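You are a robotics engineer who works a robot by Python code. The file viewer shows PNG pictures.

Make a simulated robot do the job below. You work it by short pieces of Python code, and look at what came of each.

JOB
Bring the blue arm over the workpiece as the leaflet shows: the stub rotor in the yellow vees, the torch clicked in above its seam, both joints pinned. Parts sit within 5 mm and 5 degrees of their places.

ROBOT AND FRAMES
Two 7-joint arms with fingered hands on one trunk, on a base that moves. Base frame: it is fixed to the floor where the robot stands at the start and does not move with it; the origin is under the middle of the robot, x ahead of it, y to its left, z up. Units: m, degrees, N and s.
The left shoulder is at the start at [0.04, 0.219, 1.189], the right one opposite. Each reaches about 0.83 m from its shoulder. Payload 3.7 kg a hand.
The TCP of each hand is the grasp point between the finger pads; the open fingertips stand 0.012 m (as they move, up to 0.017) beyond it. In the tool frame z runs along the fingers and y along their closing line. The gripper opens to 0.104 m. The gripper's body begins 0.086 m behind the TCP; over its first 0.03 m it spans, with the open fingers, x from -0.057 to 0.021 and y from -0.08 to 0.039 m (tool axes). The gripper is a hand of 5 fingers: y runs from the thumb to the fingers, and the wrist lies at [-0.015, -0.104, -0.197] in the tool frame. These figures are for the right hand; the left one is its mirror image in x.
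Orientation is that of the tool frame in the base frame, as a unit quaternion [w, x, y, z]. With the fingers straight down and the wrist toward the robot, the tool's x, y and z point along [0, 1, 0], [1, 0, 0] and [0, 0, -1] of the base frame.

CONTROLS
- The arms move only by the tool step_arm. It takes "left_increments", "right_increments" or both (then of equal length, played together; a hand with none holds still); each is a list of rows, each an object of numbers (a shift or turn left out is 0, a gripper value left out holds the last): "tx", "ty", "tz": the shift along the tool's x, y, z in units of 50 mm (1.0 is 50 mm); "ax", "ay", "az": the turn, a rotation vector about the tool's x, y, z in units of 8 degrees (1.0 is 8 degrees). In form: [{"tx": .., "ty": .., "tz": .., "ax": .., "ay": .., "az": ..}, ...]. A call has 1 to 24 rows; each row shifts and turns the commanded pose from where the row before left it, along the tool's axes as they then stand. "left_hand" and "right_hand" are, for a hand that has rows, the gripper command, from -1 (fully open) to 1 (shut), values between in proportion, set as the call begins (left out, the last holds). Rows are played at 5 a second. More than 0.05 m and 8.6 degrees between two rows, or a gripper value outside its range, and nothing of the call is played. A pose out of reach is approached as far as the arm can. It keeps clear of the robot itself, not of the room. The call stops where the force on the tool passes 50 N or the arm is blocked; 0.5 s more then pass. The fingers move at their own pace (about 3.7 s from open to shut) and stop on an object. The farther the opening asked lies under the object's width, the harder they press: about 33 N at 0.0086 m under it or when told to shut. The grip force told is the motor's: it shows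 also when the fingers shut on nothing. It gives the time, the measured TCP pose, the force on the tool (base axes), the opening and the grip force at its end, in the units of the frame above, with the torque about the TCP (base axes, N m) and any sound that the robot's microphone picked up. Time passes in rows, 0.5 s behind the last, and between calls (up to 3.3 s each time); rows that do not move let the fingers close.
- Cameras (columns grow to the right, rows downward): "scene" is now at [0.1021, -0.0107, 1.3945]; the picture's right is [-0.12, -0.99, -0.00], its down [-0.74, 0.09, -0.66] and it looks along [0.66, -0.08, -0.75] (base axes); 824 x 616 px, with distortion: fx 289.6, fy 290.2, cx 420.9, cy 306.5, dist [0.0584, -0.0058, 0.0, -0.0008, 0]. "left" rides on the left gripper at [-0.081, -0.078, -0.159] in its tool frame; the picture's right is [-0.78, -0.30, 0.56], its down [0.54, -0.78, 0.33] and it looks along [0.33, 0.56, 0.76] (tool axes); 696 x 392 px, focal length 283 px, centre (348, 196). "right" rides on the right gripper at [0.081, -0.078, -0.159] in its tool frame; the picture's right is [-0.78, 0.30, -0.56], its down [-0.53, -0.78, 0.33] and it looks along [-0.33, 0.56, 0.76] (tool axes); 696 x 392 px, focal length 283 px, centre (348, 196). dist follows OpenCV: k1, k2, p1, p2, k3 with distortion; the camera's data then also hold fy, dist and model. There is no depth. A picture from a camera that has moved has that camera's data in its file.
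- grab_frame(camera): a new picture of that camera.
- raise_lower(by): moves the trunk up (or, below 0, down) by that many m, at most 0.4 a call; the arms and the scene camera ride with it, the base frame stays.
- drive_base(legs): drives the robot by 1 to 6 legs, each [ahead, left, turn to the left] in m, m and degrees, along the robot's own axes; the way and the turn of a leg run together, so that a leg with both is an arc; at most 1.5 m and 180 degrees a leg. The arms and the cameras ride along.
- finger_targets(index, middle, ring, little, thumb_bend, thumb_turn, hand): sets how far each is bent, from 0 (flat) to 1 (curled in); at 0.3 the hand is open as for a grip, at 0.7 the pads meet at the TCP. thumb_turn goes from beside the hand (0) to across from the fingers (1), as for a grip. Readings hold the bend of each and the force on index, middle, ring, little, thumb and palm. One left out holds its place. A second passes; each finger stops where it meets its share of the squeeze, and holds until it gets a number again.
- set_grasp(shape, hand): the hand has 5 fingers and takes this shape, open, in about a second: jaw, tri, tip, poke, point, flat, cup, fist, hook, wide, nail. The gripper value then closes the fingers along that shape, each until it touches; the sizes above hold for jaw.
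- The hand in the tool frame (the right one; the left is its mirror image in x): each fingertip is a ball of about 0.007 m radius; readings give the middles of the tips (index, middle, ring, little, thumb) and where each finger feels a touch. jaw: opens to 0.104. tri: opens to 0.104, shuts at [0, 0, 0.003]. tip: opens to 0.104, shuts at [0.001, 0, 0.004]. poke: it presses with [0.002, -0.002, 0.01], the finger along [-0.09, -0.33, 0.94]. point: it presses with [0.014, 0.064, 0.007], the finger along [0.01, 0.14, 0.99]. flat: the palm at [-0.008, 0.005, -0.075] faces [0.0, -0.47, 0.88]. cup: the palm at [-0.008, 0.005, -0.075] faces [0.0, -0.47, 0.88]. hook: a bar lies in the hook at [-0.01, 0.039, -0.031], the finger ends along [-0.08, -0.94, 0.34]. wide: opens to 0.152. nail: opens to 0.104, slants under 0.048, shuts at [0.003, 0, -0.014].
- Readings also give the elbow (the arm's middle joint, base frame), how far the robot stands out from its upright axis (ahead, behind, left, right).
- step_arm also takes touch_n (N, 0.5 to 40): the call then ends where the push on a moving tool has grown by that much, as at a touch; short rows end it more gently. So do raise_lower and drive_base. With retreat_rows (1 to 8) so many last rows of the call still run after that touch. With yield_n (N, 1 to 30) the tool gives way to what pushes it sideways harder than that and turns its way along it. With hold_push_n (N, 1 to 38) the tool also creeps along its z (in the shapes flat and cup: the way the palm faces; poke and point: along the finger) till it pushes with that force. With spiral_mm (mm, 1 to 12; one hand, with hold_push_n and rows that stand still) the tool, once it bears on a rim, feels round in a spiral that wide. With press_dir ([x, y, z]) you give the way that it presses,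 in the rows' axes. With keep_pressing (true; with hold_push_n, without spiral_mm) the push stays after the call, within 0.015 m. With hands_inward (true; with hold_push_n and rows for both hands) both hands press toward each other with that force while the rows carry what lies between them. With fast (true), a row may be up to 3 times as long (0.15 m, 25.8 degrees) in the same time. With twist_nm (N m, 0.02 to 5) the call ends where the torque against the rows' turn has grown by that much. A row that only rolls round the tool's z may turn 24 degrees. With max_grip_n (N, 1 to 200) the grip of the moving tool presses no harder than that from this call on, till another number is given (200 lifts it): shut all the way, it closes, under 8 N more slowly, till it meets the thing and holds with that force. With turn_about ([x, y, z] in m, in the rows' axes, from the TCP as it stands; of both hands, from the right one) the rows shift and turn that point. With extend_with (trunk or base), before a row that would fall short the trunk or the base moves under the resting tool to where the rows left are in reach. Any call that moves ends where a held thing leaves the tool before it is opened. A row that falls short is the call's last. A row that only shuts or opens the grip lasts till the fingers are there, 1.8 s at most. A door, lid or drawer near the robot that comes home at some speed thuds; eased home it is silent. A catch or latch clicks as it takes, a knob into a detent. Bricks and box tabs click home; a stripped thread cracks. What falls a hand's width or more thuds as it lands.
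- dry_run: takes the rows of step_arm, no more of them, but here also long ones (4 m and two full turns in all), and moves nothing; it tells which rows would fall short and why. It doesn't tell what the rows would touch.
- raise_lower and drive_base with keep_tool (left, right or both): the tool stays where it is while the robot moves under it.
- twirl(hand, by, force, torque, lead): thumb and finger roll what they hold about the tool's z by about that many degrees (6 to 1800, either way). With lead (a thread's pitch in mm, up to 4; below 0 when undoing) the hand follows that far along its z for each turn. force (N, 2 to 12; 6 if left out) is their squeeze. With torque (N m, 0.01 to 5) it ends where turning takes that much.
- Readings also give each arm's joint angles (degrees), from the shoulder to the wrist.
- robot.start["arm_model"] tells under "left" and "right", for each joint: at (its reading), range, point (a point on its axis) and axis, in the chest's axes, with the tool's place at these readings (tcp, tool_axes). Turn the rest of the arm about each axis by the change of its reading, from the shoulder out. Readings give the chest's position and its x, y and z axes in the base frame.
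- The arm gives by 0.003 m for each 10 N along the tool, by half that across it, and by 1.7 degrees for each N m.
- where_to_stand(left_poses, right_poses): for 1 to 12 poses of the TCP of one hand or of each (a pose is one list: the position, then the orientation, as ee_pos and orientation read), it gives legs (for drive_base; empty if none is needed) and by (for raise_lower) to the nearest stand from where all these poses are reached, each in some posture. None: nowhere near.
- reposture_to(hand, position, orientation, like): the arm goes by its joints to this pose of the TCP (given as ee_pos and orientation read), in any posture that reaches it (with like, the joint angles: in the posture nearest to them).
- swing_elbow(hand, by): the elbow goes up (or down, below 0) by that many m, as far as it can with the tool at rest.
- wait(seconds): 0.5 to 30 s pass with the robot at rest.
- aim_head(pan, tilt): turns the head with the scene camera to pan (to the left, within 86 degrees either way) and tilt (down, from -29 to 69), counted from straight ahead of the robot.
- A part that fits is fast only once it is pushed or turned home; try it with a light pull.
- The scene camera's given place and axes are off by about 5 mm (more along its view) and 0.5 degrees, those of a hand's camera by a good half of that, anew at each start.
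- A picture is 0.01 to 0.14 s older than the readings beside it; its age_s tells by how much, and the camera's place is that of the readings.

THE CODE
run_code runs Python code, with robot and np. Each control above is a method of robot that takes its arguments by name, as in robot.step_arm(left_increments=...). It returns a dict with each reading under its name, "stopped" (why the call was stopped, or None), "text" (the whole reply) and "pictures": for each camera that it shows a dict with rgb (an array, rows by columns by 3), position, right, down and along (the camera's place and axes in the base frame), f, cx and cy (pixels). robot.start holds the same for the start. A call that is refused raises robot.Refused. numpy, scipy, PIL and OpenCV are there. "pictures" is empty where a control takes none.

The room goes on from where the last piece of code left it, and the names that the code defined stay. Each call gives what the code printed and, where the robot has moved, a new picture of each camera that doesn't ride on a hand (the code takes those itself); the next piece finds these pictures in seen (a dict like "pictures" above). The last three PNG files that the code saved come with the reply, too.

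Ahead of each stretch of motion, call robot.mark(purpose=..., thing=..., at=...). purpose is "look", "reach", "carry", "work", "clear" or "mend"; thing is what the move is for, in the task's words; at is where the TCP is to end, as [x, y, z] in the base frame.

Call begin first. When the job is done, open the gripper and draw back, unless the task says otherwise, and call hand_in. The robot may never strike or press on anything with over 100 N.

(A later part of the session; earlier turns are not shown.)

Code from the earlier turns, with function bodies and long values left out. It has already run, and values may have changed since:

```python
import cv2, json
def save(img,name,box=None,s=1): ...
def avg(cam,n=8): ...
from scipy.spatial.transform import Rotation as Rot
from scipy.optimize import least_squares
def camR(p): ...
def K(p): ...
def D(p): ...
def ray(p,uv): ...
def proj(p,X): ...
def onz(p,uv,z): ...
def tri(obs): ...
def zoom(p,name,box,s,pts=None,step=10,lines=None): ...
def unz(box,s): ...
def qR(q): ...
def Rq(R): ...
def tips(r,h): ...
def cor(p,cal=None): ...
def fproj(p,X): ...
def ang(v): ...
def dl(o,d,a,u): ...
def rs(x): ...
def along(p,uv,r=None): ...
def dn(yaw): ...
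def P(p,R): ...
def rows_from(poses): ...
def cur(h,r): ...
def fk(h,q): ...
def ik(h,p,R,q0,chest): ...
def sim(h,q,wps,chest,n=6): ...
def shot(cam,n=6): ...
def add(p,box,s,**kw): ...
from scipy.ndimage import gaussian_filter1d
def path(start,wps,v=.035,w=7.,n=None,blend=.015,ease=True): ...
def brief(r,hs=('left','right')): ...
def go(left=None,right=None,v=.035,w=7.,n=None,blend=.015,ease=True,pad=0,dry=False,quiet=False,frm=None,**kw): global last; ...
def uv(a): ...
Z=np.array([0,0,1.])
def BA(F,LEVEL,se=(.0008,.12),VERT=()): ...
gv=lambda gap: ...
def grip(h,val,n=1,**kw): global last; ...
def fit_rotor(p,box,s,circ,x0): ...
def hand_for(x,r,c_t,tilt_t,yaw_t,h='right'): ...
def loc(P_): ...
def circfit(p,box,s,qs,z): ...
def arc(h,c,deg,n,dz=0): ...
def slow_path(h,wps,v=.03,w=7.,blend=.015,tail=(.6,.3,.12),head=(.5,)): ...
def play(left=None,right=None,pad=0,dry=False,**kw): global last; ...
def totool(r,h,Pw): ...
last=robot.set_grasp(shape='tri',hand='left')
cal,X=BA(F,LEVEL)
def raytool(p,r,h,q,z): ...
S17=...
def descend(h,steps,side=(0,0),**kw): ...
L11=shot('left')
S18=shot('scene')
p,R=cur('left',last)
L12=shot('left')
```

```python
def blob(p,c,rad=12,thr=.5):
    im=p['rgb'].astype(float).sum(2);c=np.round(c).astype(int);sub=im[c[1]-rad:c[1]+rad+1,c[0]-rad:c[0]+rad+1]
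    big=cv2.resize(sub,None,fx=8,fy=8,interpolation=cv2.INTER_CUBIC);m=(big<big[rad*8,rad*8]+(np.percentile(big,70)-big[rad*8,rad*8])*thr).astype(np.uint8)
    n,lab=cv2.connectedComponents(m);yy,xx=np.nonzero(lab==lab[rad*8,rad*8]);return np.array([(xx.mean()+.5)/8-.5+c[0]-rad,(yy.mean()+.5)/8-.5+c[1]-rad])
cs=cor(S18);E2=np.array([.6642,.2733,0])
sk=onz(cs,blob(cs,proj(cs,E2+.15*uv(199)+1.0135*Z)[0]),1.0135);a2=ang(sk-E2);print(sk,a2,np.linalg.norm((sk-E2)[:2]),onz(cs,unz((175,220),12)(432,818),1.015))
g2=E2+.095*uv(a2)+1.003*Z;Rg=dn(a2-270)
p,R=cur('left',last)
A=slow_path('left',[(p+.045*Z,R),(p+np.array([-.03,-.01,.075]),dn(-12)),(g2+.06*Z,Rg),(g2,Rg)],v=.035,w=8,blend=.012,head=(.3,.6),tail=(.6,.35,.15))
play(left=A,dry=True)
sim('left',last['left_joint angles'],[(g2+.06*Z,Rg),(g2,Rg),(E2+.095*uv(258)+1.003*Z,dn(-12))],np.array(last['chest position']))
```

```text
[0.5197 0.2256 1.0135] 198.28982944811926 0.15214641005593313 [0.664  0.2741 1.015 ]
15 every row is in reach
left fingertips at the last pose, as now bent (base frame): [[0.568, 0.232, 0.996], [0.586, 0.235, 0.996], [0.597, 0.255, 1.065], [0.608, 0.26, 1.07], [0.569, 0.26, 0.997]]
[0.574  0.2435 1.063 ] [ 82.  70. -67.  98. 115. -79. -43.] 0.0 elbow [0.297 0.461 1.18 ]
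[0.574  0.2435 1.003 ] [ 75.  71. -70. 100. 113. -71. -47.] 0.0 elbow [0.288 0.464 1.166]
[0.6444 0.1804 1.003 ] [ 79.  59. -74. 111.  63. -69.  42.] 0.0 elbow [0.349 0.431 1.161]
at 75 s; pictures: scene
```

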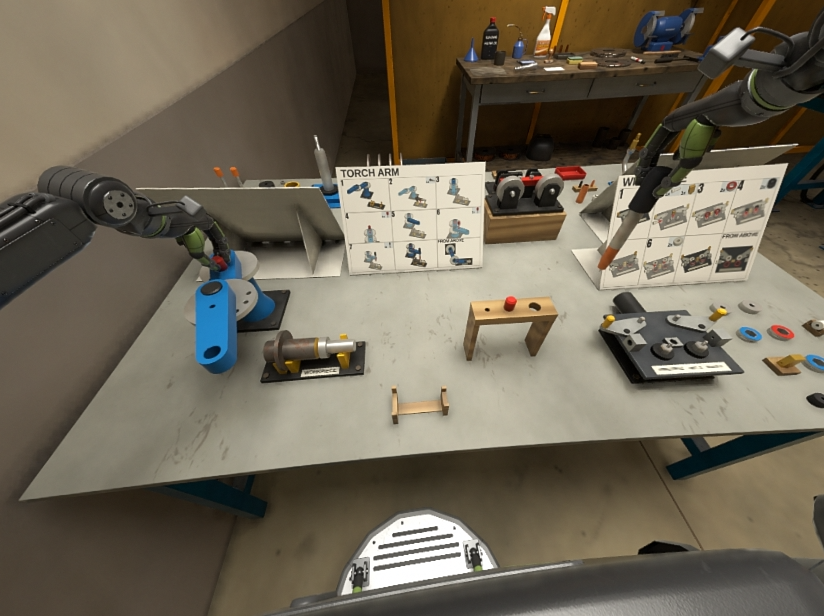

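```python
p,R=cur('left',last)
robot.mark(purpose='clear',thing='pin',at=list(map(float,p+.05*Z)))
play(left=[(p,R),(p+.003*Z,R),(p+.004*Z,R)],left_hand=gv(.045))
print(last['left_fingertips'])
if last['left_finger_gap']>.028:
    p,R=cur('left',last)
    robot.mark(purpose='reach',thing='blue arm',at=list(map(float,g2)))
    A=slow_path('left',[(p+.045*Z,R),(p+np.array([-.03,-.01,.075]),dn(-12)),(g2+.06*Z,Rg),(g2,Rg)],v=.035,w=8,blend=.012,head=(.3,.6),tail=(.6,.35,.15))
    play(left=A,left_hand=gv(.072));print(g2)
    L13=shot('left');zoom(cor(L13),'a.png',(0,0,696,392),2,step=50,pts=[sk])
    S19=shot('scene');zoom(cor(S19),'b.png',(130,220,340,420),5,step=10,pts=[sk])
```

```text
t 75.7 stopped: None
left [0.7704, 0.3054, 0.9891] ypr [-4.8 -0.1 -0.1] F [0.1, 0.0, -0.1] T [0.02, 0.01, 0.0] gap 0.0441 grip 0.1 [0.1, 0.0, 0.0, 0.0, 0.1, 0.1] 
   q [82.6, 51.6, -78.0, 70.9, 74.0, -58.2, 16.1] elbow [0.3818, 0.4044, 1.1657]
   ['right_touch: [[0.0072, 0.0148, 0.0035], [-0.0085, 0.0168, 0.0027], -, -, [-0.0002, -0.0163, 0.004]]', "left joints allow a turn about the tool's z of: [50.0, -100.0]"]
[[-0.0088, 0.0291, 0.0037], [0.009, 0.0299, 0.0045], [0.0243, -0.0074, -0.0611], [0.0373, -0.0065, -0.0671], [0.0005, -0.031, 0.0016]]
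t 79.2 stopped: None
left [0.5742, 0.2465, 1.0038] ypr [-71.5   0.1   0.1] F [-0.7, -0.3, -0.1] T [-0.02, -0.02, 0.02] gap 0.069 grip 0.0 [0.0, 0.0, 0.1, 0.1, 0.1, 0.1] 
   q [76.4, 71.7, -70.7, 99.7, 113.2, -70.8, -47.2] elbow [0.2831, 0.4665, 1.1698]
   ['right_touch: [[0.0069, 0.0153, 0.0036], [-0.0078, 0.0178, 0.0028], -, -, [-0.0006, -0.0156, 0.0033]]', "left joints allow a turn about the tool's z of: [140.0, -190.0]"]
[0.574  0.2435 1.003 ]
at 79 s; pictures: scene, a.png, b.png
```

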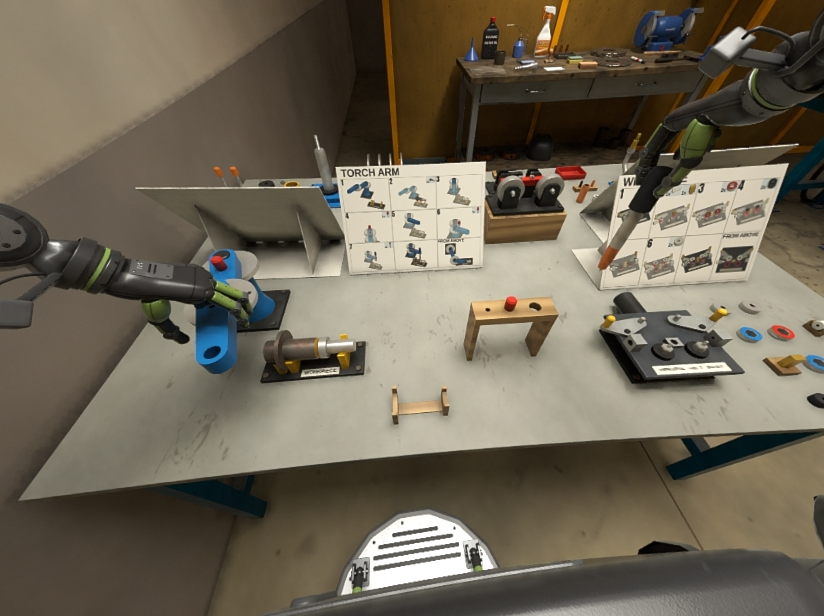

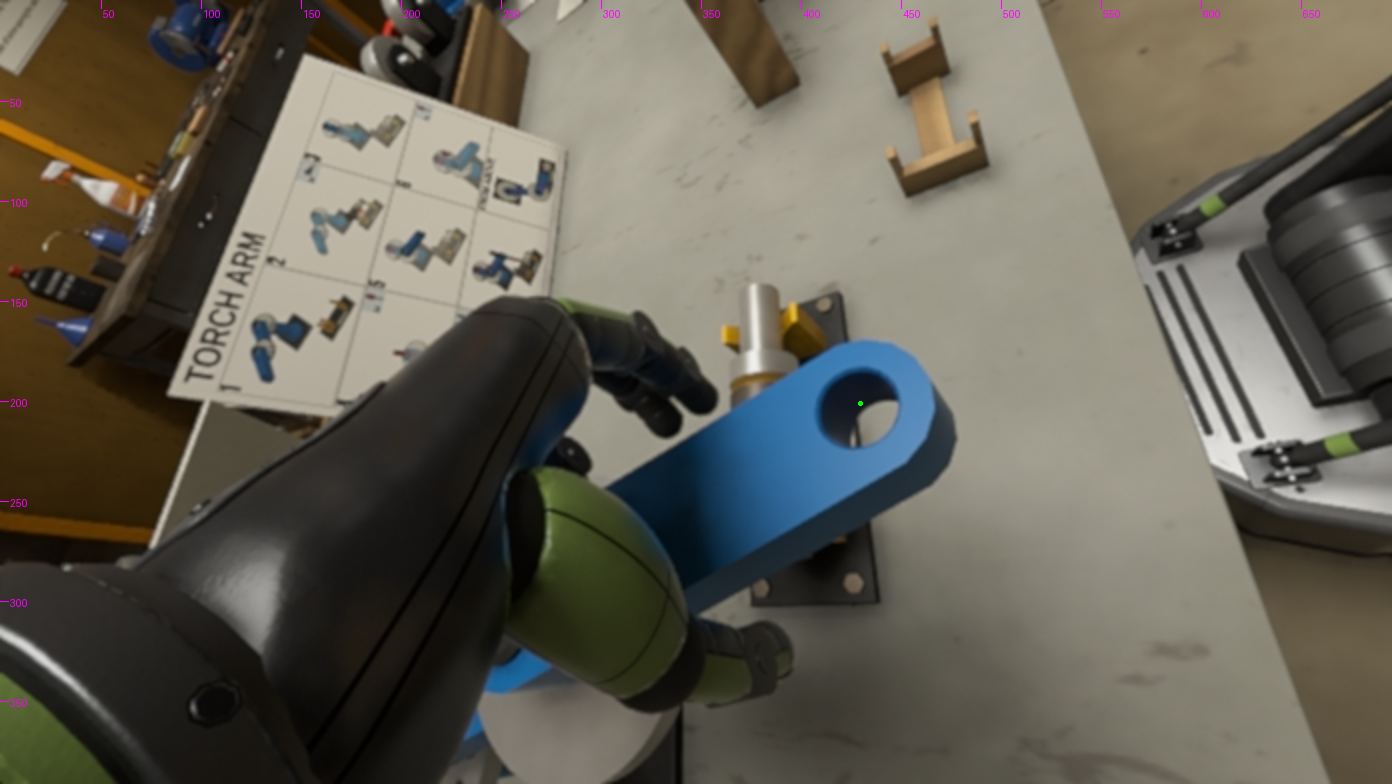

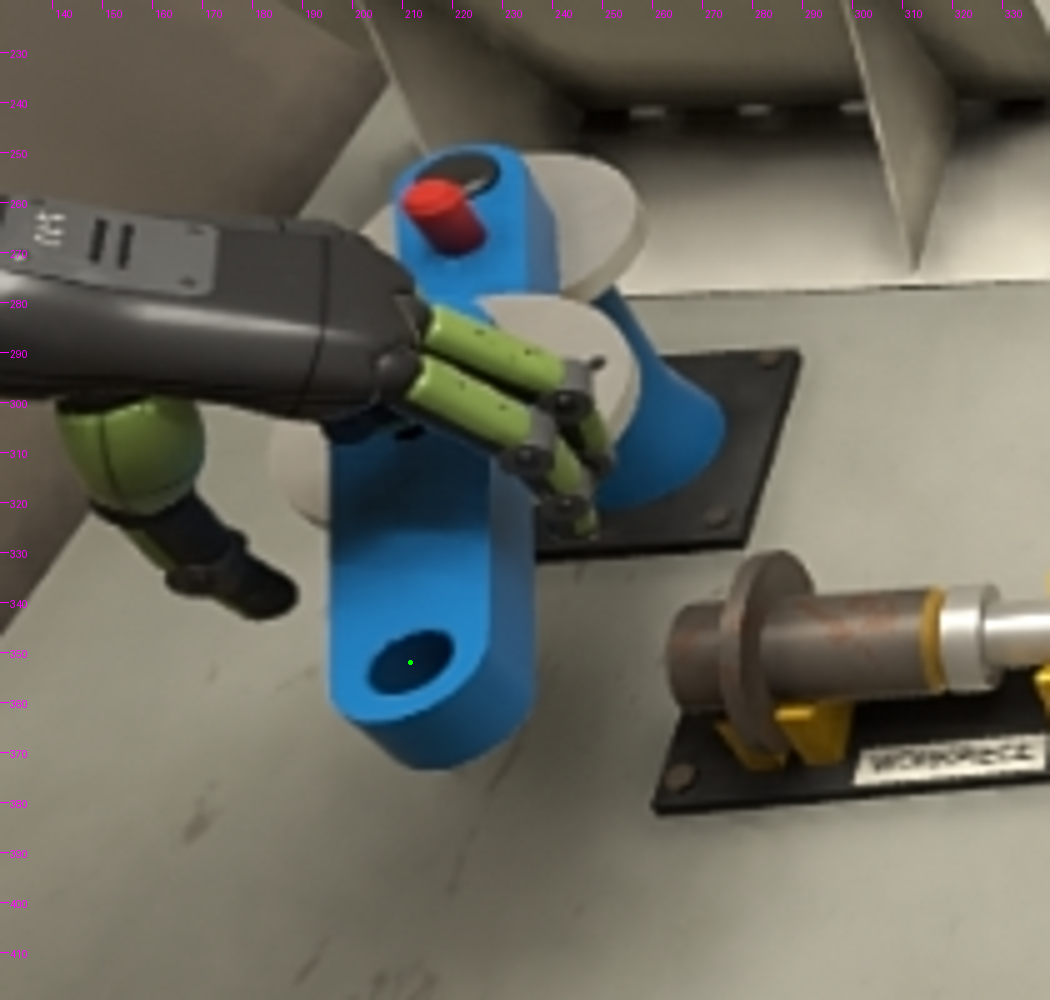

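```python
p,R=cur('left',last)
play(left=[(p,R),(p+np.array([.0006,-.002,0]),R)],pad=3,left_hand=1.,max_grip_n=12);print(last['left_fingertips'])
def edgecirc(p,c,rad,z,n=48,span=.003):
    c=np.array(c[:2],float);im=cv2.GaussianBlur(p['rgb'].astype(np.float32),(0,0),.6)
    from scipy.ndimage import map_coordinates
    for it in range(3):
        pts=[]
        for a in np.linspace(0,360,n,endpoint=False):
            rr=np.linspace(rad-span,rad+span,41);W=np.r_[c,z]+np.outer(rr,uv(a));q=proj(p,W)
            v=np.array([map_coordinates(im[...,k],[q[:,1],q[:,0]],order=1) for k in range(3)]).T
            gq=gaussian_filter1d(np.linalg.norm(np.gradient(v,axis=0),axis=1),2);pts.append(W[np.argmax(gq),:2])
        pts=np.array(pts);r=least_squares(lambda x:np.linalg.norm(pts-x[:2],axis=1)-x[2],np.r_[c,rad],loss='cauchy',f_scale=.0003,x_scale=.001);c=r.x[:2]
    return r.x,np.median(np.abs(r.fun))*1000
L14=shot('left');k=edgecirc(cor(L14),sk,.0125,1.0135);k0=edgecirc(cor(L13),sk,.0125,1.0135)
print(k0,ang(k0[0]-E2),k,ang(k[0]-E2))
SK_T=totool(last,'left',np.r_[k[0][:2],1.0135]);print(SK_T)
a_now=(ang(k[0]-E2)+ang(k0[0]-E2)+a2)/3
A=arc('left',E2,258-a_now,14)
if last['left_grasp_force']>5 and abs(a_now-198)<2 and play(left=A,dry=True):
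    robot.mark(purpose='work',thing='blue arm',at=list(map(float,A[-1][0])))
    play(left=A,pad=1)
    L15=shot('left');k=edgecirc(cor(L15),E2+.151*uv(258),.0125,1.0135);print(k,ang(k[0]-E2))
    zoom(cor(L15),'a.png',(0,0,696,392),2,step=50,pts=[np.r_[k[0][:2],1.0135],X['pb_nr'],X['pb_fr'],X['bolt_nr'],X['bolt_fr']])
    S20=shot('scene');zoom(cor(S20),'b.png',(150,230,340,390),6,step=10,pts=[np.r_[k[0][:2],1.0135]])
```

```text
t 80.4 stopped: None
left [0.5755, 0.2425, 1.0023] ypr [-71.5   0.1   0.1] F [0.1, -0.8, 0.6] T [0.0, 0.02, 0.03] gap 0.0444 grip 3.5 [0.6, 0.7, 0.0, 0.1, 0.6, 0.0] 
   q [76.2, 71.4, -70.7, 99.8, 113.0, -70.6, -46.9] elbow [0.2856, 0.4632, 1.1698]
   ['left_mean force: [0.04, 0.16, 0.16]', 'left_touch: [[-0.0083, 0.0204, 0.004], [0.0087, 0.0209, 0.0042], -, -, [0.0001, -0.0241, 0.0034]]', 'right_mean force: [0.08, 0.13, -2.96]', 'right_touch: [[0.0065, 0.0148, 0.0038], [-0.0079, 0.0178, 0.003], -, -, [0.0001, -0.0163, 0.0039]]', "left joints allow a turn about the tool's z of: [140.0, -190.0]"]
[[-0.0081, 0.0265, 0.0038], [0.0097, 0.0269, 0.004], [0.0245, -0.0071, -0.0547], [0.0365, -0.0097, -0.0617], [-0.0004, -0.032, 0.0023]]
(array([0.5213, 0.2265, 0.0117]), np.float64(0.15495824035722996)) 198.13830909128896 (array([0.5202, 0.2268, 0.0114]), np.float64(0.2135498804473621)) 197.88166867649363
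[-0.0574 -0.0028 -0.0111]
at 80 s; pictures: scene
```

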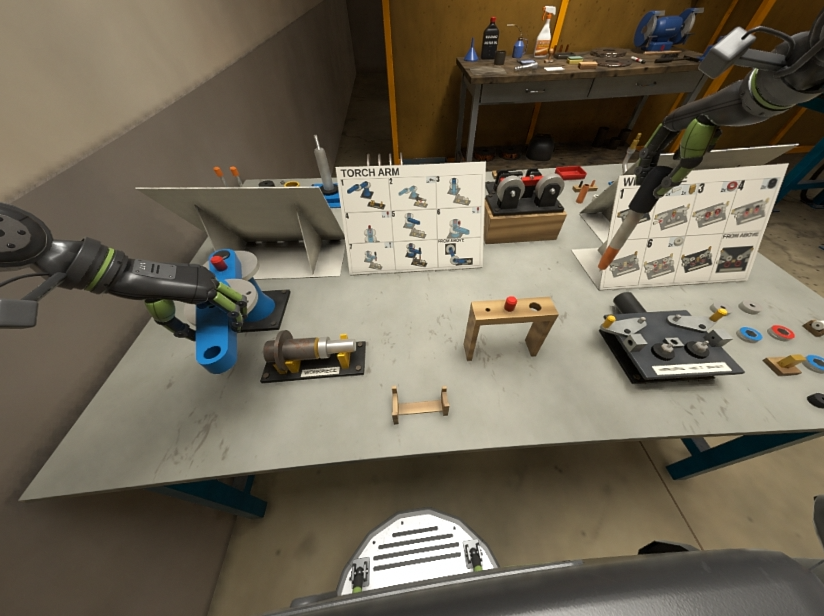

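```python
A=arc('left',E2,258-a_now,14)
if play(left=A,dry=True):
    robot.mark(purpose='work',thing='blue arm',at=list(map(float,A[-1][0])))
    play(left=[A[0]]+A,pad=1)
    L15=shot('left');k=edgecirc(cor(L15),E2+.151*uv(258),.0118,1.0135);print(k,ang(k[0]-E2))
    zoom(cor(L15),'a.png',(0,0,696,392),2,step=50,pts=[np.r_[k[0][:2],1.0135],X['pb_nr'],X['pb_fr'],X['bolt_nr'],X['bolt_fr']])
    S20=shot('scene');zoom(cor(S20),'b.png',(150,230,340,390),6,step=10,pts=[np.r_[k[0][:2],1.0135]])
```

```text
14 every row is in reach
left fingertips at the last pose, as now bent (base frame): [[0.671, 0.167, 1.0], [0.674, 0.184, 1.0], [0.644, 0.207, 1.059], [0.645, 0.218, 1.066], [0.615, 0.187, 1.001]]
t 83.7 stopped: None
left [0.6451, 0.18, 1.004] ypr [-11.9   0.1  -0.5] F [-2.0, -1.9, 0.8] T [-0.04, 0.03, 0.01] gap 0.0391 grip 11.9 [5.3, 4.2, 0.0, 0.1, 11.3, 0.0] 
   q [80.3, 59.5, -75.9, 111.2, 63.7, -68.1, 42.4] elbow [0.3445, 0.4342, 1.1659]
   ['left_touch: [[-0.0074, 0.0208, 0.0039], [0.0094, 0.0211, 0.0048], -, -, [-0.0012, -0.0233, 0.0025]]', 'right_touch: [[0.0073, 0.0147, 0.0038], [-0.0084, 0.0168, 0.0027], -, -, [-0.0013, -0.0169, 0.0032]]', "left joints allow a turn about the tool's z of: [180.0, -150.0]"]
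(array([0.6321, 0.1237, 0.0114]), np.float64(0.08511187703435022)) 257.87960589806414
at 84 s; pictures: scene, a.png, b.png
```

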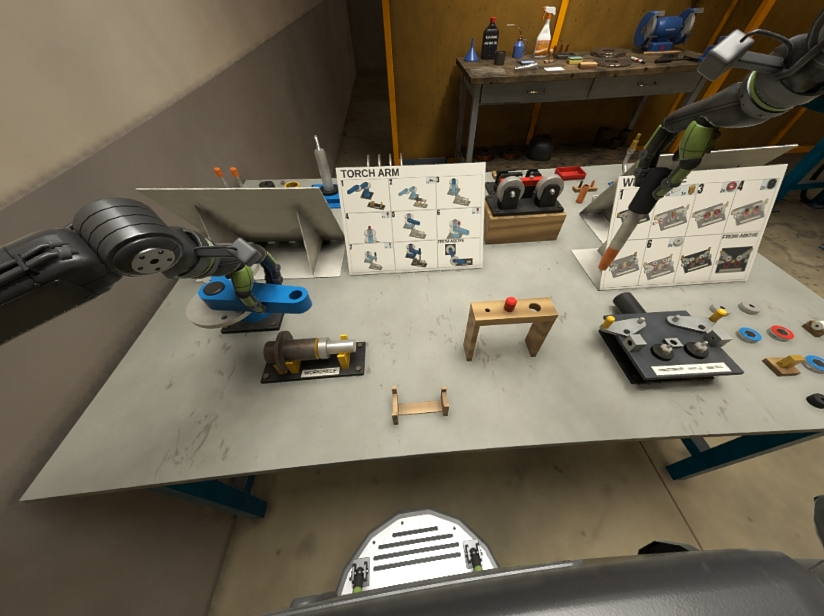

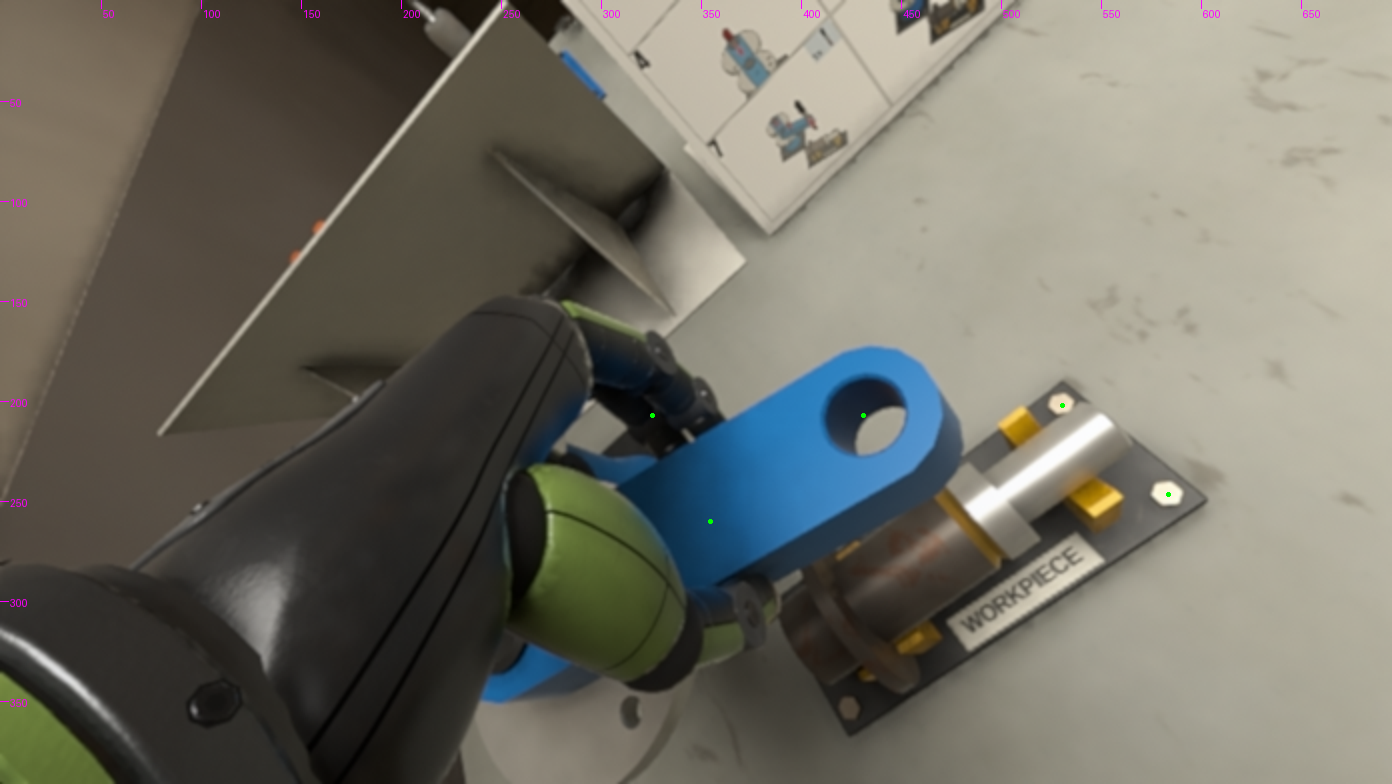

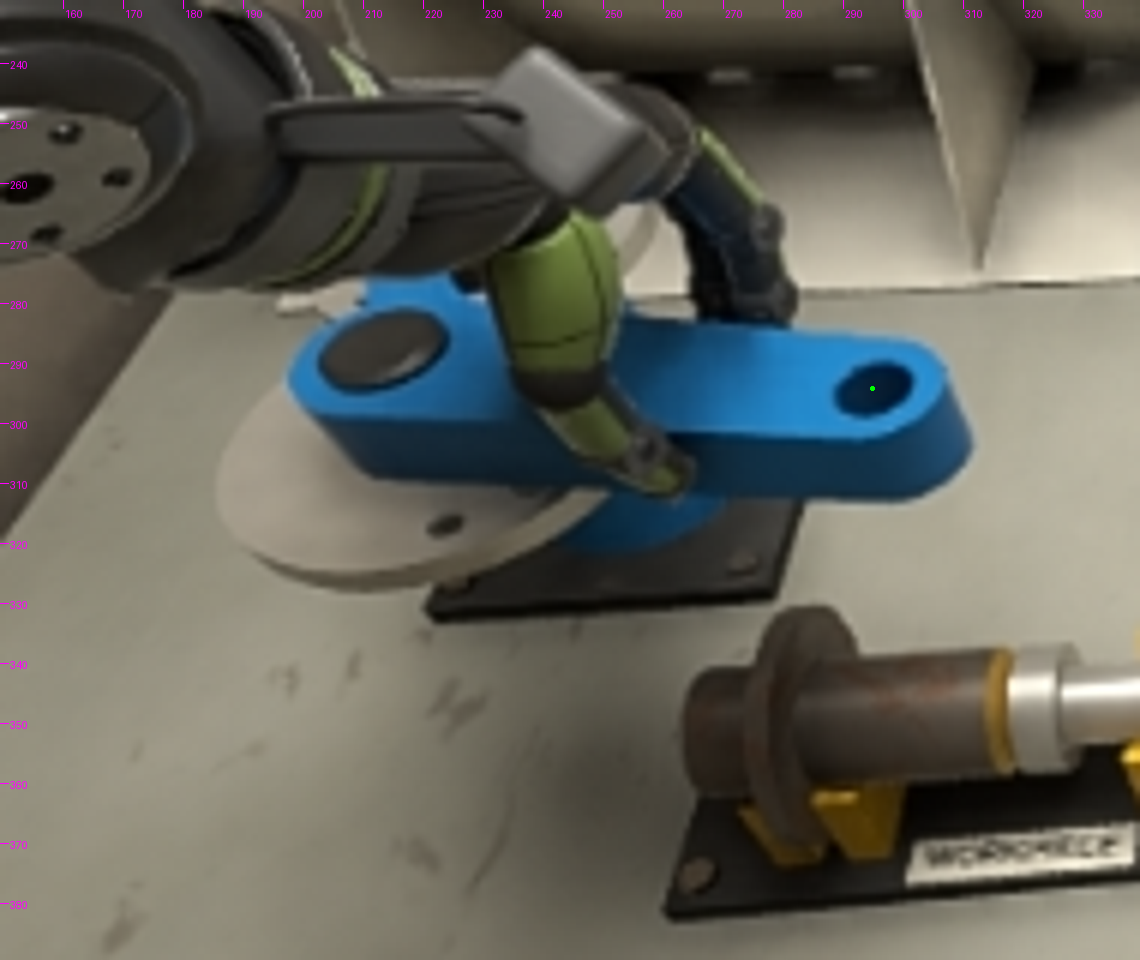

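```python
cl=cor(L15);cs=cor(S20)
for nm,S in(('S17',S17),('S18',S18),('S20',S20)):
    c=cor(S);e=edgecirc(c,E2+np.array([0,-.001,0]),.0174,1.0142,span=.005)[0]
    b=onz(c,blob({'rgb':255-c['rgb']},proj(c,X['pb_nr'])[0],rad=3,thr=.5),X['pb_nr'][2])-X['pb_nr']
    print(nm,e,ang(e-np.array([.8162,.3226,0])),'bolt err',b)
zoom(cl,'a.png',(225,290,375,392),8,step=10)
zoom(cl,'b.png',(385,175,615,375),6,step=10)
```

```text
S17 [0.6643 0.2738 0.0181] 197.8037023712302 bolt err [0.0016 0.0009 0.    ]
S18 [0.6645 0.2742 0.0178] 197.69347282841926 bolt err [ 0.003  -0.0005  0.    ]
S20 [0.6647 0.2707 0.0185] 198.9206227455179 bolt err [ 0.0038 -0.0011  0.    ]
at 84 s; pictures: a.png, b.png
```

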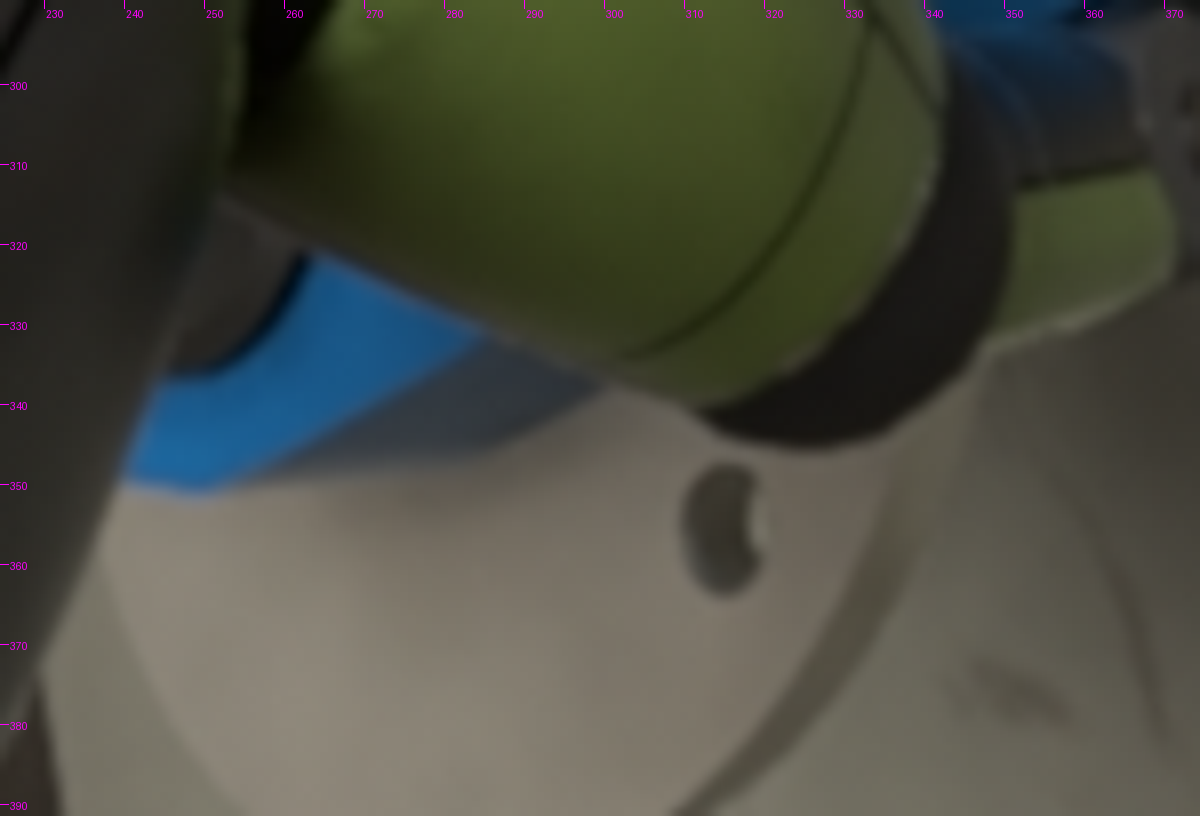

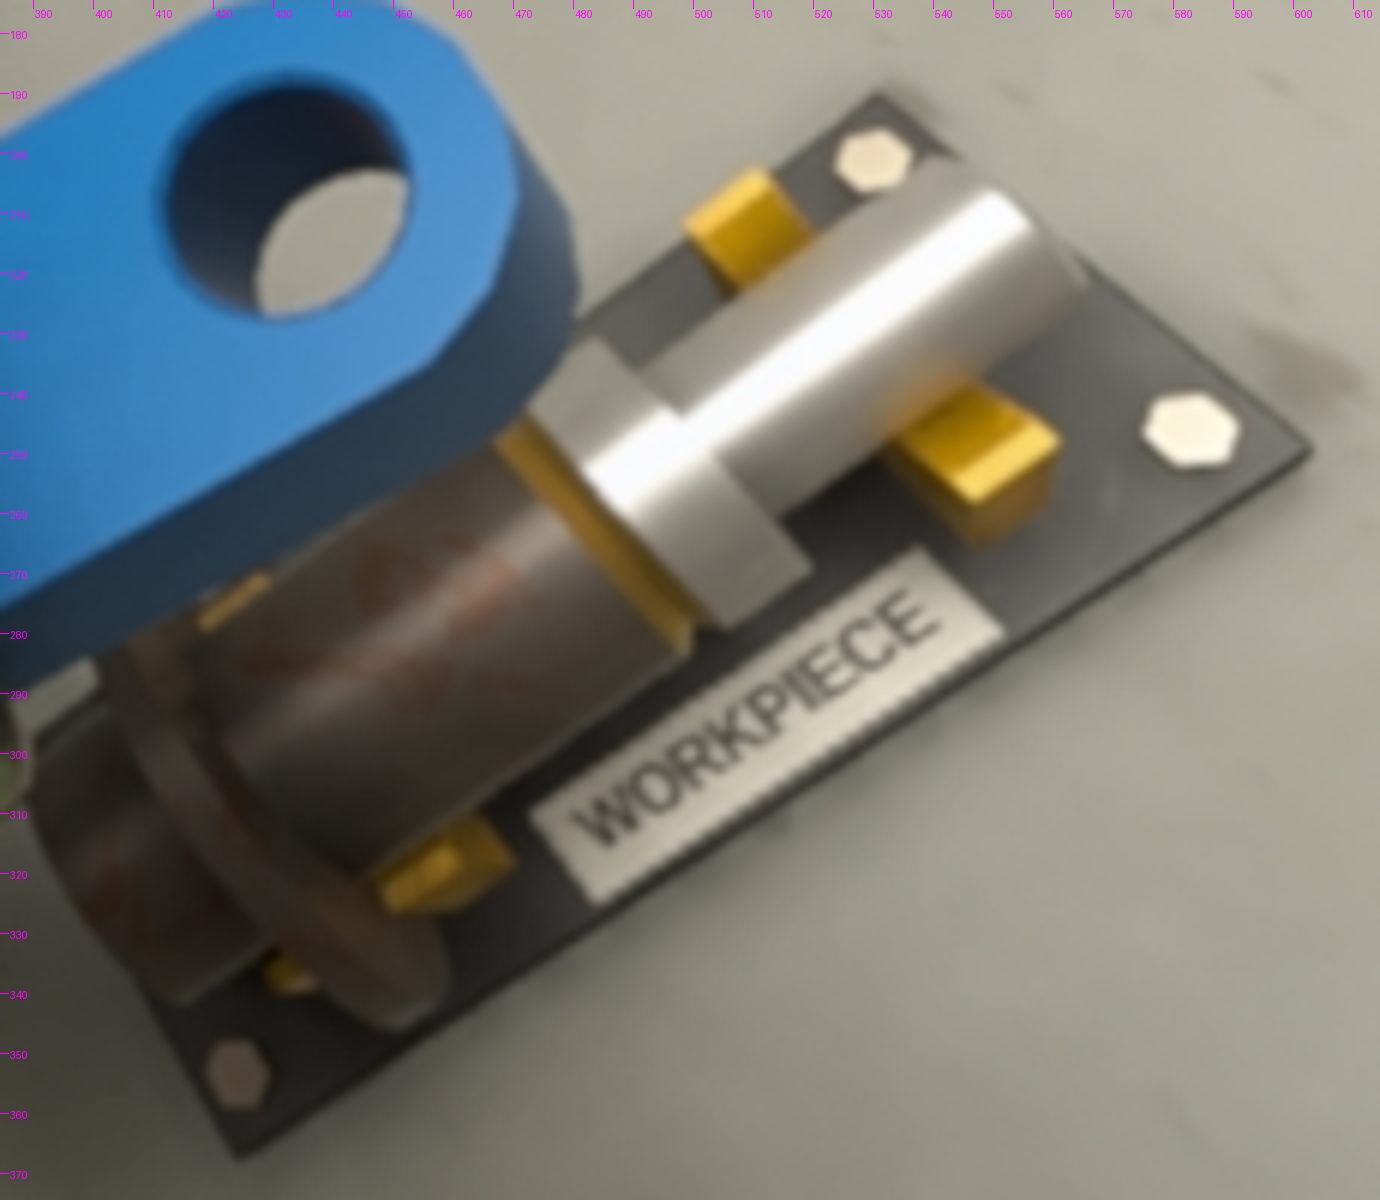

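```python
u=unz((385,175),6)
be=np.mean([onz(cl,u(*q),X[k_][2])-X[k_] for k_,q in(('bolt_fr',(874,160)),('bolt_nr',(1191,430)),('bolt_nl',(238,1073)))],0);print('bolt err',be)
seam=onz(cl,u(590,515),.864);print('seam',seam,loc(seam),loc(onz(cl,u(697,628),.843)),'socket',loc(np.r_[k[0][:2],0]))
print('vee3',loc(onz(cl,u(722,196),.846)),loc(onz(cl,u(1018,472),.846)), 'plate mid',loc((X['bolt_fr']+X['bolt_nr'])/2),loc((X['bolt_fl']+X['bolt_nl'])/2))
u=unz((225,290),8)
dh=onz(cl,u(727,531),.9835);dd=circfit(cl,(225,290),8,[(104,560),(150,680),(235,805),(690,790),(790,680),(860,560),(890,470)],.9835)
Pn=np.array([onz(cl,u(*q),.9835)[:2] for q in[(104,560),(150,680),(235,805),(690,790),(790,680),(860,560),(890,470)]])
de=least_squares(lambda x:np.linalg.norm(Pn-x,axis=1)-.0598,E2[:2]).x
print(dd,de,dh,ang(dh-np.array([.8162,.3226,0])),ang(dh[:2]-de),ang(k[0][:2]-de),np.linalg.norm(k[0][:2]-de))
```

```text
bolt err [ 0.001  -0.0003  0.    ]
seam [0.6281 0.1264 0.864 ] [ -2.1 -75.7] [-20.6 -76. ] socket [  2.  -78.2]
vee3 [  31.  -127.2] [ -28.4 -127. ] plate mid [   1.1 -157.6] [ 1.1 48.7]
(array([0.6642, 0.2698, 0.0597]), array([-0. , -0.1,  0.2, -0.3,  0. ,  0.3, -0.1])) [0.6643 0.2698] [0.6197 0.2542 0.9835] 199.19663380121563 199.27774105829525 257.57018933420784 0.14955762094587058
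at 84 s; pictures: none, as the robot has not moved
```

```python
p,R=cur('left',last);d=np.array([-.0007,.0035,0]);Q=Rot.from_euler('z',.25,degrees=True)
robot.mark(purpose='work',thing='blue arm',at=list(map(float,p+d)))
play(left=[(p,R),(p+d/2,R),(p+d,Q*R)],pad=1)
def armstate():
    L=shot('left');S=shot('scene');cl=cor(L);cs=cor(S)
    k=edgecirc(cl,[.6315,.1265],.0118,1.0135)[0];dh=edgecirc(cl,[.619,.257],.005,.9835,span=.003)[0]
    e=edgecirc(cs,E2,.0174,1.0142,span=.005)[0]
    print('socket',k,loc(np.r_[k[:2],0]),'disc hole',dh,ang(dh-np.array([.8162,.3226,0])),'elbow',e,ang(e-np.array([.8162,.3226,0])),'link2',ang(k-e))
    return L,S,k,dh,e
L16,S21,k,dh,e=armstate()
zoom(cor(L16),'a.png',(225,290,375,392),8,step=10,pts=[np.r_[dh[:2],.9835]])
zoom(cor(S21),'b.png',(150,230,340,390),6,step=10,pts=[np.r_[k[:2],1.0135],np.r_[e[:2],1.015]])
```

```text
t 84.4 stopped: None
left [0.6458, 0.1824, 1.0053] ypr [-11.8   0.1  -0.6] F [-2.1, -3.4, 0.8] T [0.01, 0.03, -0.05] gap 0.0392 grip 12.2 [5.4, 4.9, 0.0, 0.1, 11.1, 0.0] 
   q [80.2, 59.9, -75.9, 111.4, 63.8, -68.1, 42.4] elbow [0.3428, 0.4351, 1.1662]
   ['left_touch: [[-0.0078, 0.0207, 0.0042], [0.0079, 0.0204, 0.0035], -, -, [-0.0002, -0.0239, 0.0025]]', 'right_touch: [[0.0068, 0.0157, 0.0043], [-0.0077, 0.0159, 0.0027], -, -, [-0.0013, -0.0163, 0.0022]]', "left joints allow a turn about the tool's z of: [180.0, -150.0]"]
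socket [0.63   0.1251 0.0113] [ -0.2 -76.8] disc hole [0.6183 0.2547 0.0051] 198.93401795084563 elbow [0.6645 0.272  0.0183] 198.44882716531876 link2 256.76307489539033
at 84 s; pictures: scene, a.png, b.png
```

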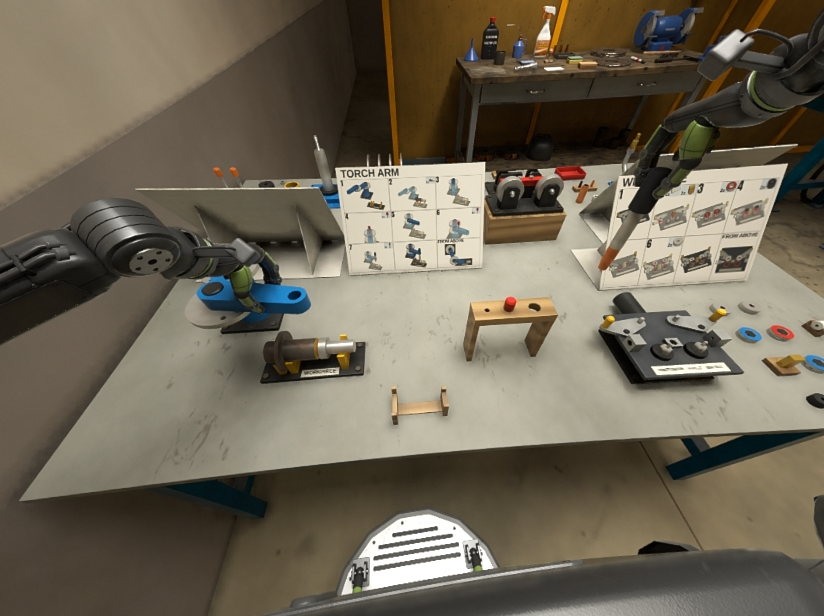

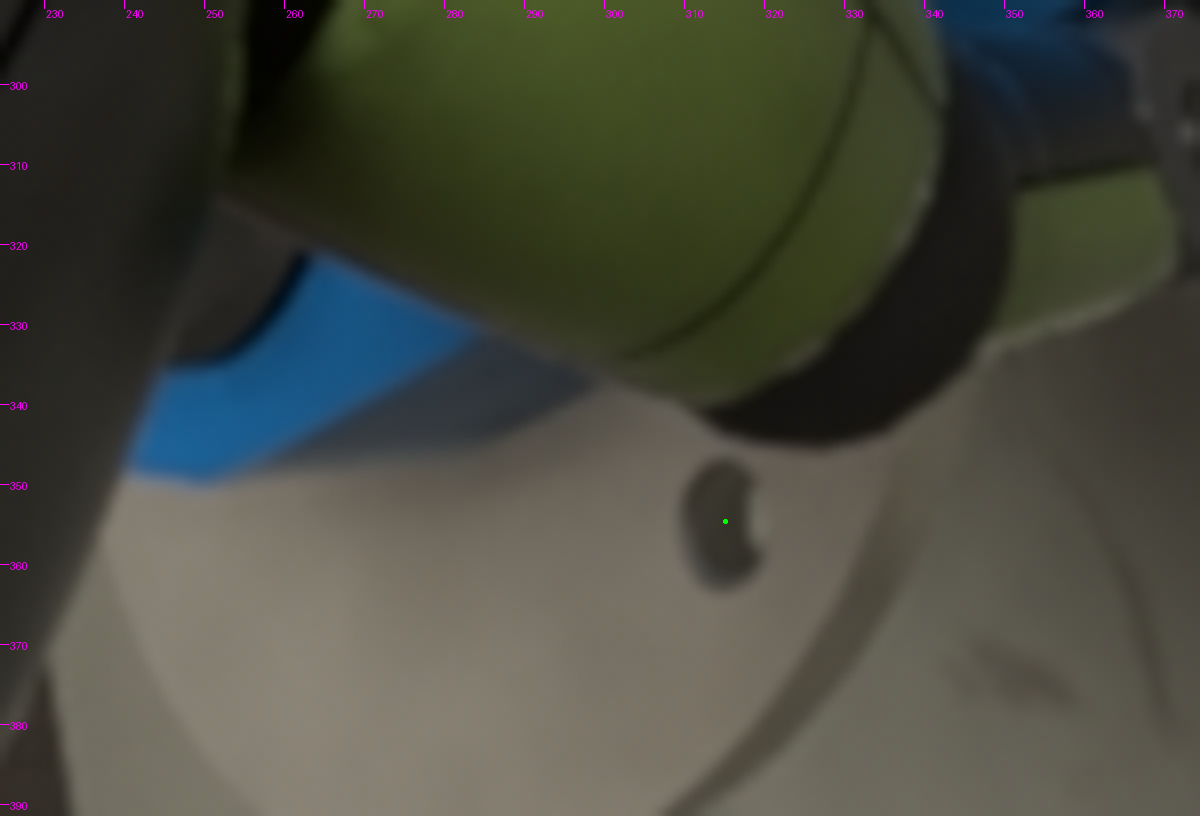

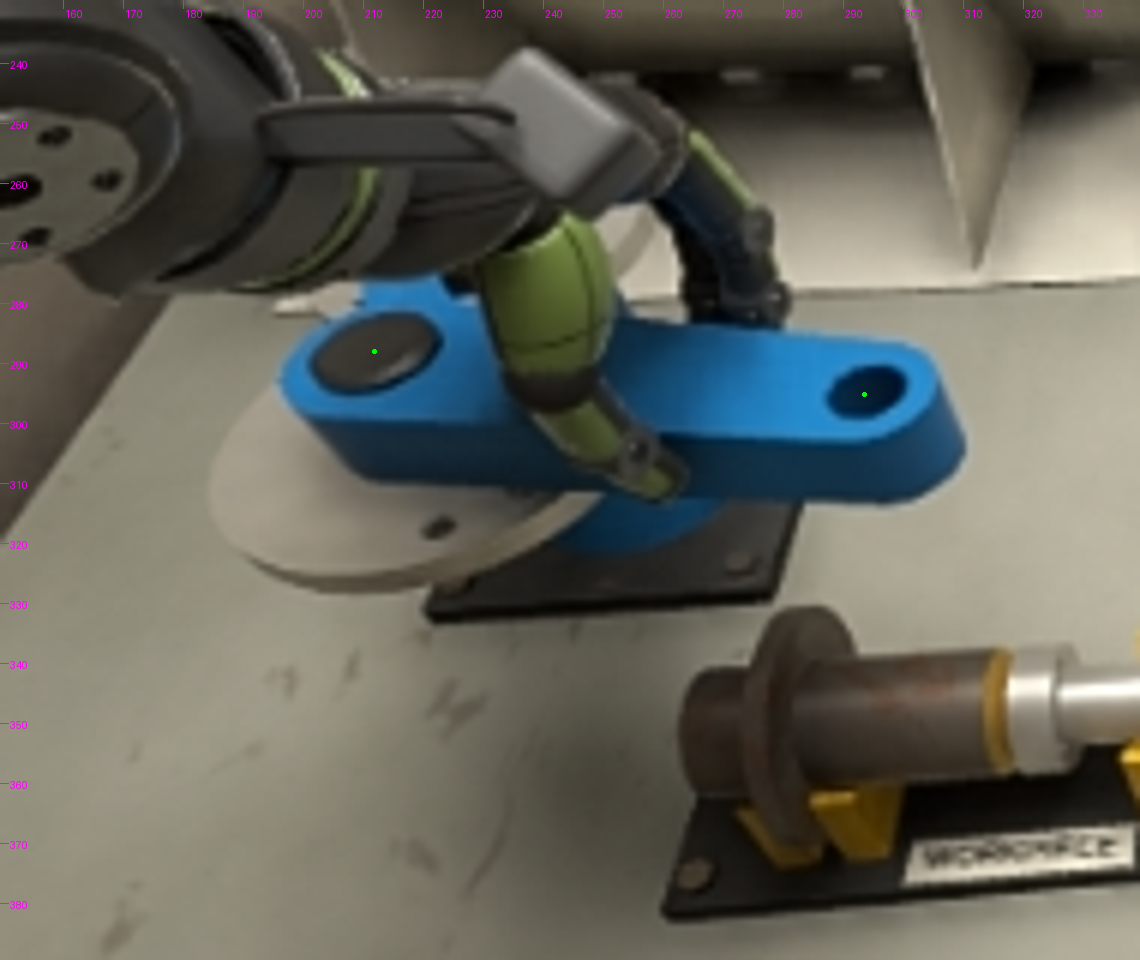

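```python
p,R=cur('left',last);d=np.array([.0021,.0009,0]);Q=Rot.from_euler('z',.6,degrees=True)
robot.mark(purpose='work',thing='blue arm',at=list(map(float,p+d)))
play(left=[(p,R),(p+d,Q*R)],pad=1)
L17,S22,k,dh,e=armstate()
from scipy.ndimage import map_coordinates
def arcpts(p,c,rad,z,angs,span=.003):
    im=cv2.GaussianBlur(p['rgb'].astype(np.float32),(0,0),.8);pts=[]
    for a in angs:
        rr=np.linspace(rad-span,rad+span,41);W=np.r_[c[:2],z]+np.outer(rr,uv(a));q=proj(p,W)
        if q[:,1].max()>390: continue
        v=np.array([map_coordinates(im[...,k],[q[:,1],q[:,0]],order=1) for k in range(3)]).T
        gq=gaussian_filter1d(np.linalg.norm(np.gradient(v,axis=0),axis=1),2);pts.append(W[np.argmax(gq),:2])
    return np.array(pts)
for L in(L15,L16,L17):
    c=cor(L);k_=edgecirc(c,[.6315,.1255],.0118,1.0135)[0];dh_=edgecirc(c,[.619,.255],.005,.9835,span=.003)[0];c0=dh_[:2]-.047*uv(198.5)[:2]
    Pn=arcpts(c,c0,.0598,.9835,list(range(85,130,3))+list(range(155,205,3)),span=.002)
    r=least_squares(lambda x:np.linalg.norm(Pn-x,axis=1)-.0598,c0,loss='cauchy',f_scale=.0003,x_scale=.001);de=r.x
    print(de,len(Pn),np.median(np.abs(r.fun)),ang(dh_[:2]-de),ang(k_[:2]-de),ang(k_[:2]-de)-ang(dh_[:2]-de),np.linalg.norm(k_[:2]-de))
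```

```text
t 85.0 stopped: None
left [0.6467, 0.1835, 1.0036] ypr [-11.4   0.2  -0.5] F [-3.6, -3.3, 0.2] T [-0.03, 0.0, 0.03] gap 0.0392 grip 12.2 [5.5, 4.2, 0.0, 0.0, 11.6, 0.1] 
   q [80.2, 59.7, -75.8, 110.8, 63.9, -68.1, 42.3] elbow [0.3416, 0.4316, 1.168]
   ['left_touch: [[-0.0094, 0.0206, 0.0039], [0.008, 0.0204, 0.0045], -, -, [-0.0003, -0.0235, 0.0031]]', 'right_touch: [[0.0075, 0.016, 0.0031], [-0.008, 0.0177, 0.0029], -, -, [-0.0006, -0.0165, 0.0028]]', "left joints allow a turn about the tool's z of: [180.0, -150.0]"]
socket [0.6333 0.1262 0.0113] [  3.1 -75.7] disc hole [0.6178 0.2575 0.005 ] 198.17393122565343 elbow [0.6644 0.2743 0.0178] 197.65647252971442 link2 258.14144617633156
[0.6641 0.2697] 20 7.101805664304697e-05 199.21133482483742 257.64285921514437 58.43152439030695 0.14947617609810604
[0.6626 0.2696] 21 7.921386643167799e-05 198.58026691256975 257.2708202435628 58.690553330993055 0.14814034960768535
[0.6624 0.2718] 18 9.203704187041306e-05 197.78561219850744 258.6881403283924 60.902528129884985 0.14849289633762056
at 85 s; pictures: scene
```

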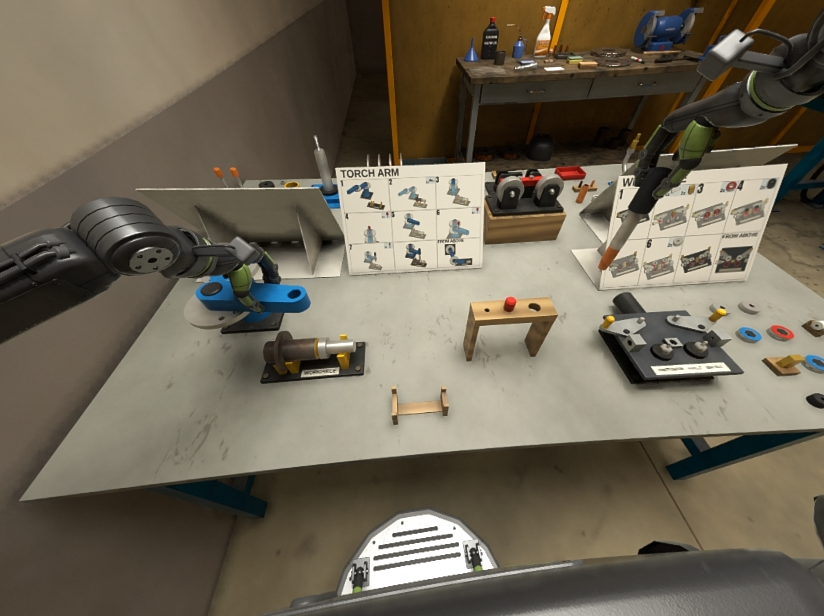

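```python
def relang(L,sock=(.632,.126),dh0=(.618,.257)):
    c=cor(L);k_=edgecirc(c,sock,.0118,1.0135)[0];dh_=edgecirc(c,dh0,.005,.9835,span=.003)[0];c0=dh_[:2]-.047*uv(198)[:2]
    Pn=arcpts(c,c0,.0598,.9835,list(range(85,130,3))+list(range(155,205,3)),span=.002)
    r=least_squares(lambda x:np.linalg.norm(Pn-x,axis=1)-.0598,c0,loss='cauchy',f_scale=.0003,x_scale=.001);de=r.x
    print(de,len(Pn),np.median(np.abs(r.fun)),ang(dh_[:2]-de),ang(k_[:2]-de),'rel',ang(k_[:2]-de)-ang(dh_[:2]-de),np.linalg.norm(k_[:2]-de));return ang(k_[:2]-de)-ang(dh_[:2]-de)
p,R=cur('left',last)
robot.mark(purpose='clear',thing='blue arm',at=list(map(float,p+.05*Z)))
play(left=[(p,R),(p+np.array([-.0007,-.0004,0]),R)],pad=3,left_hand=gv(.066))
L18,S23,k,dh,e=armstate();rel=relang(L18)
Rl2=dn(-30);pp2=np.array([.6110,-.2897,.9587])
p,R=cur('left',last)
A=slow_path('left',[(p+.055*Z,R),(pp2+np.array([0,.05,.095]),Rl2),(pp2+.045*Z,Rl2)],v=.04,blend=.012,head=(.3,.6))
ok=play(left=A+[(pp2,Rl2)],dry=True)
```

```text
t 87.2 stopped: None
left [0.6468, 0.1854, 1.0041] ypr [-11.1   0.2  -0.5] F [-1.2, 0.2, 0.2] T [-0.02, -0.02, 0.01] gap 0.0668 grip 0.1 [0.0, 0.1, 0.0, 0.0, 0.0, 0.0] 
   q [80.2, 59.9, -75.8, 111.1, 63.7, -68.3, 42.6] elbow [0.3412, 0.435, 1.1675]
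   ['left_mean force: [0.17, 0.14, -0.07]', 'right_mean force: [-0.14, 0.24, -2.71]', 'right_touch: [[0.0066, 0.0152, 0.0039], [-0.0083, 0.0166, 0.0029], -, -, [-0.0003, -0.0158, 0.0035]]', "left joints allow a turn about the tool's z of: [180.0, -160.0]"]
socket [0.6337 0.126  0.0114] [  3.6 -75.8] disc hole [0.6182 0.258  0.0049] 198.08355810713348 elbow [0.6644 0.2743 0.0181] 197.64597593532642 link2 258.3096139067113
[0.6629 0.2717] 19 6.904089443062617e-05 197.07591951055716 258.68617652325014 rel 61.61025701269298 0.1485960672400904
18 every row is in reach
left fingertips at the last pose, as now bent (base frame): [[0.643, -0.318, 0.953], [0.651, -0.303, 0.953], [0.619, -0.265, 1.012], [0.623, -0.255, 1.019], [0.577, -0.27, 0.954]]
at 87 s; pictures: scene
```

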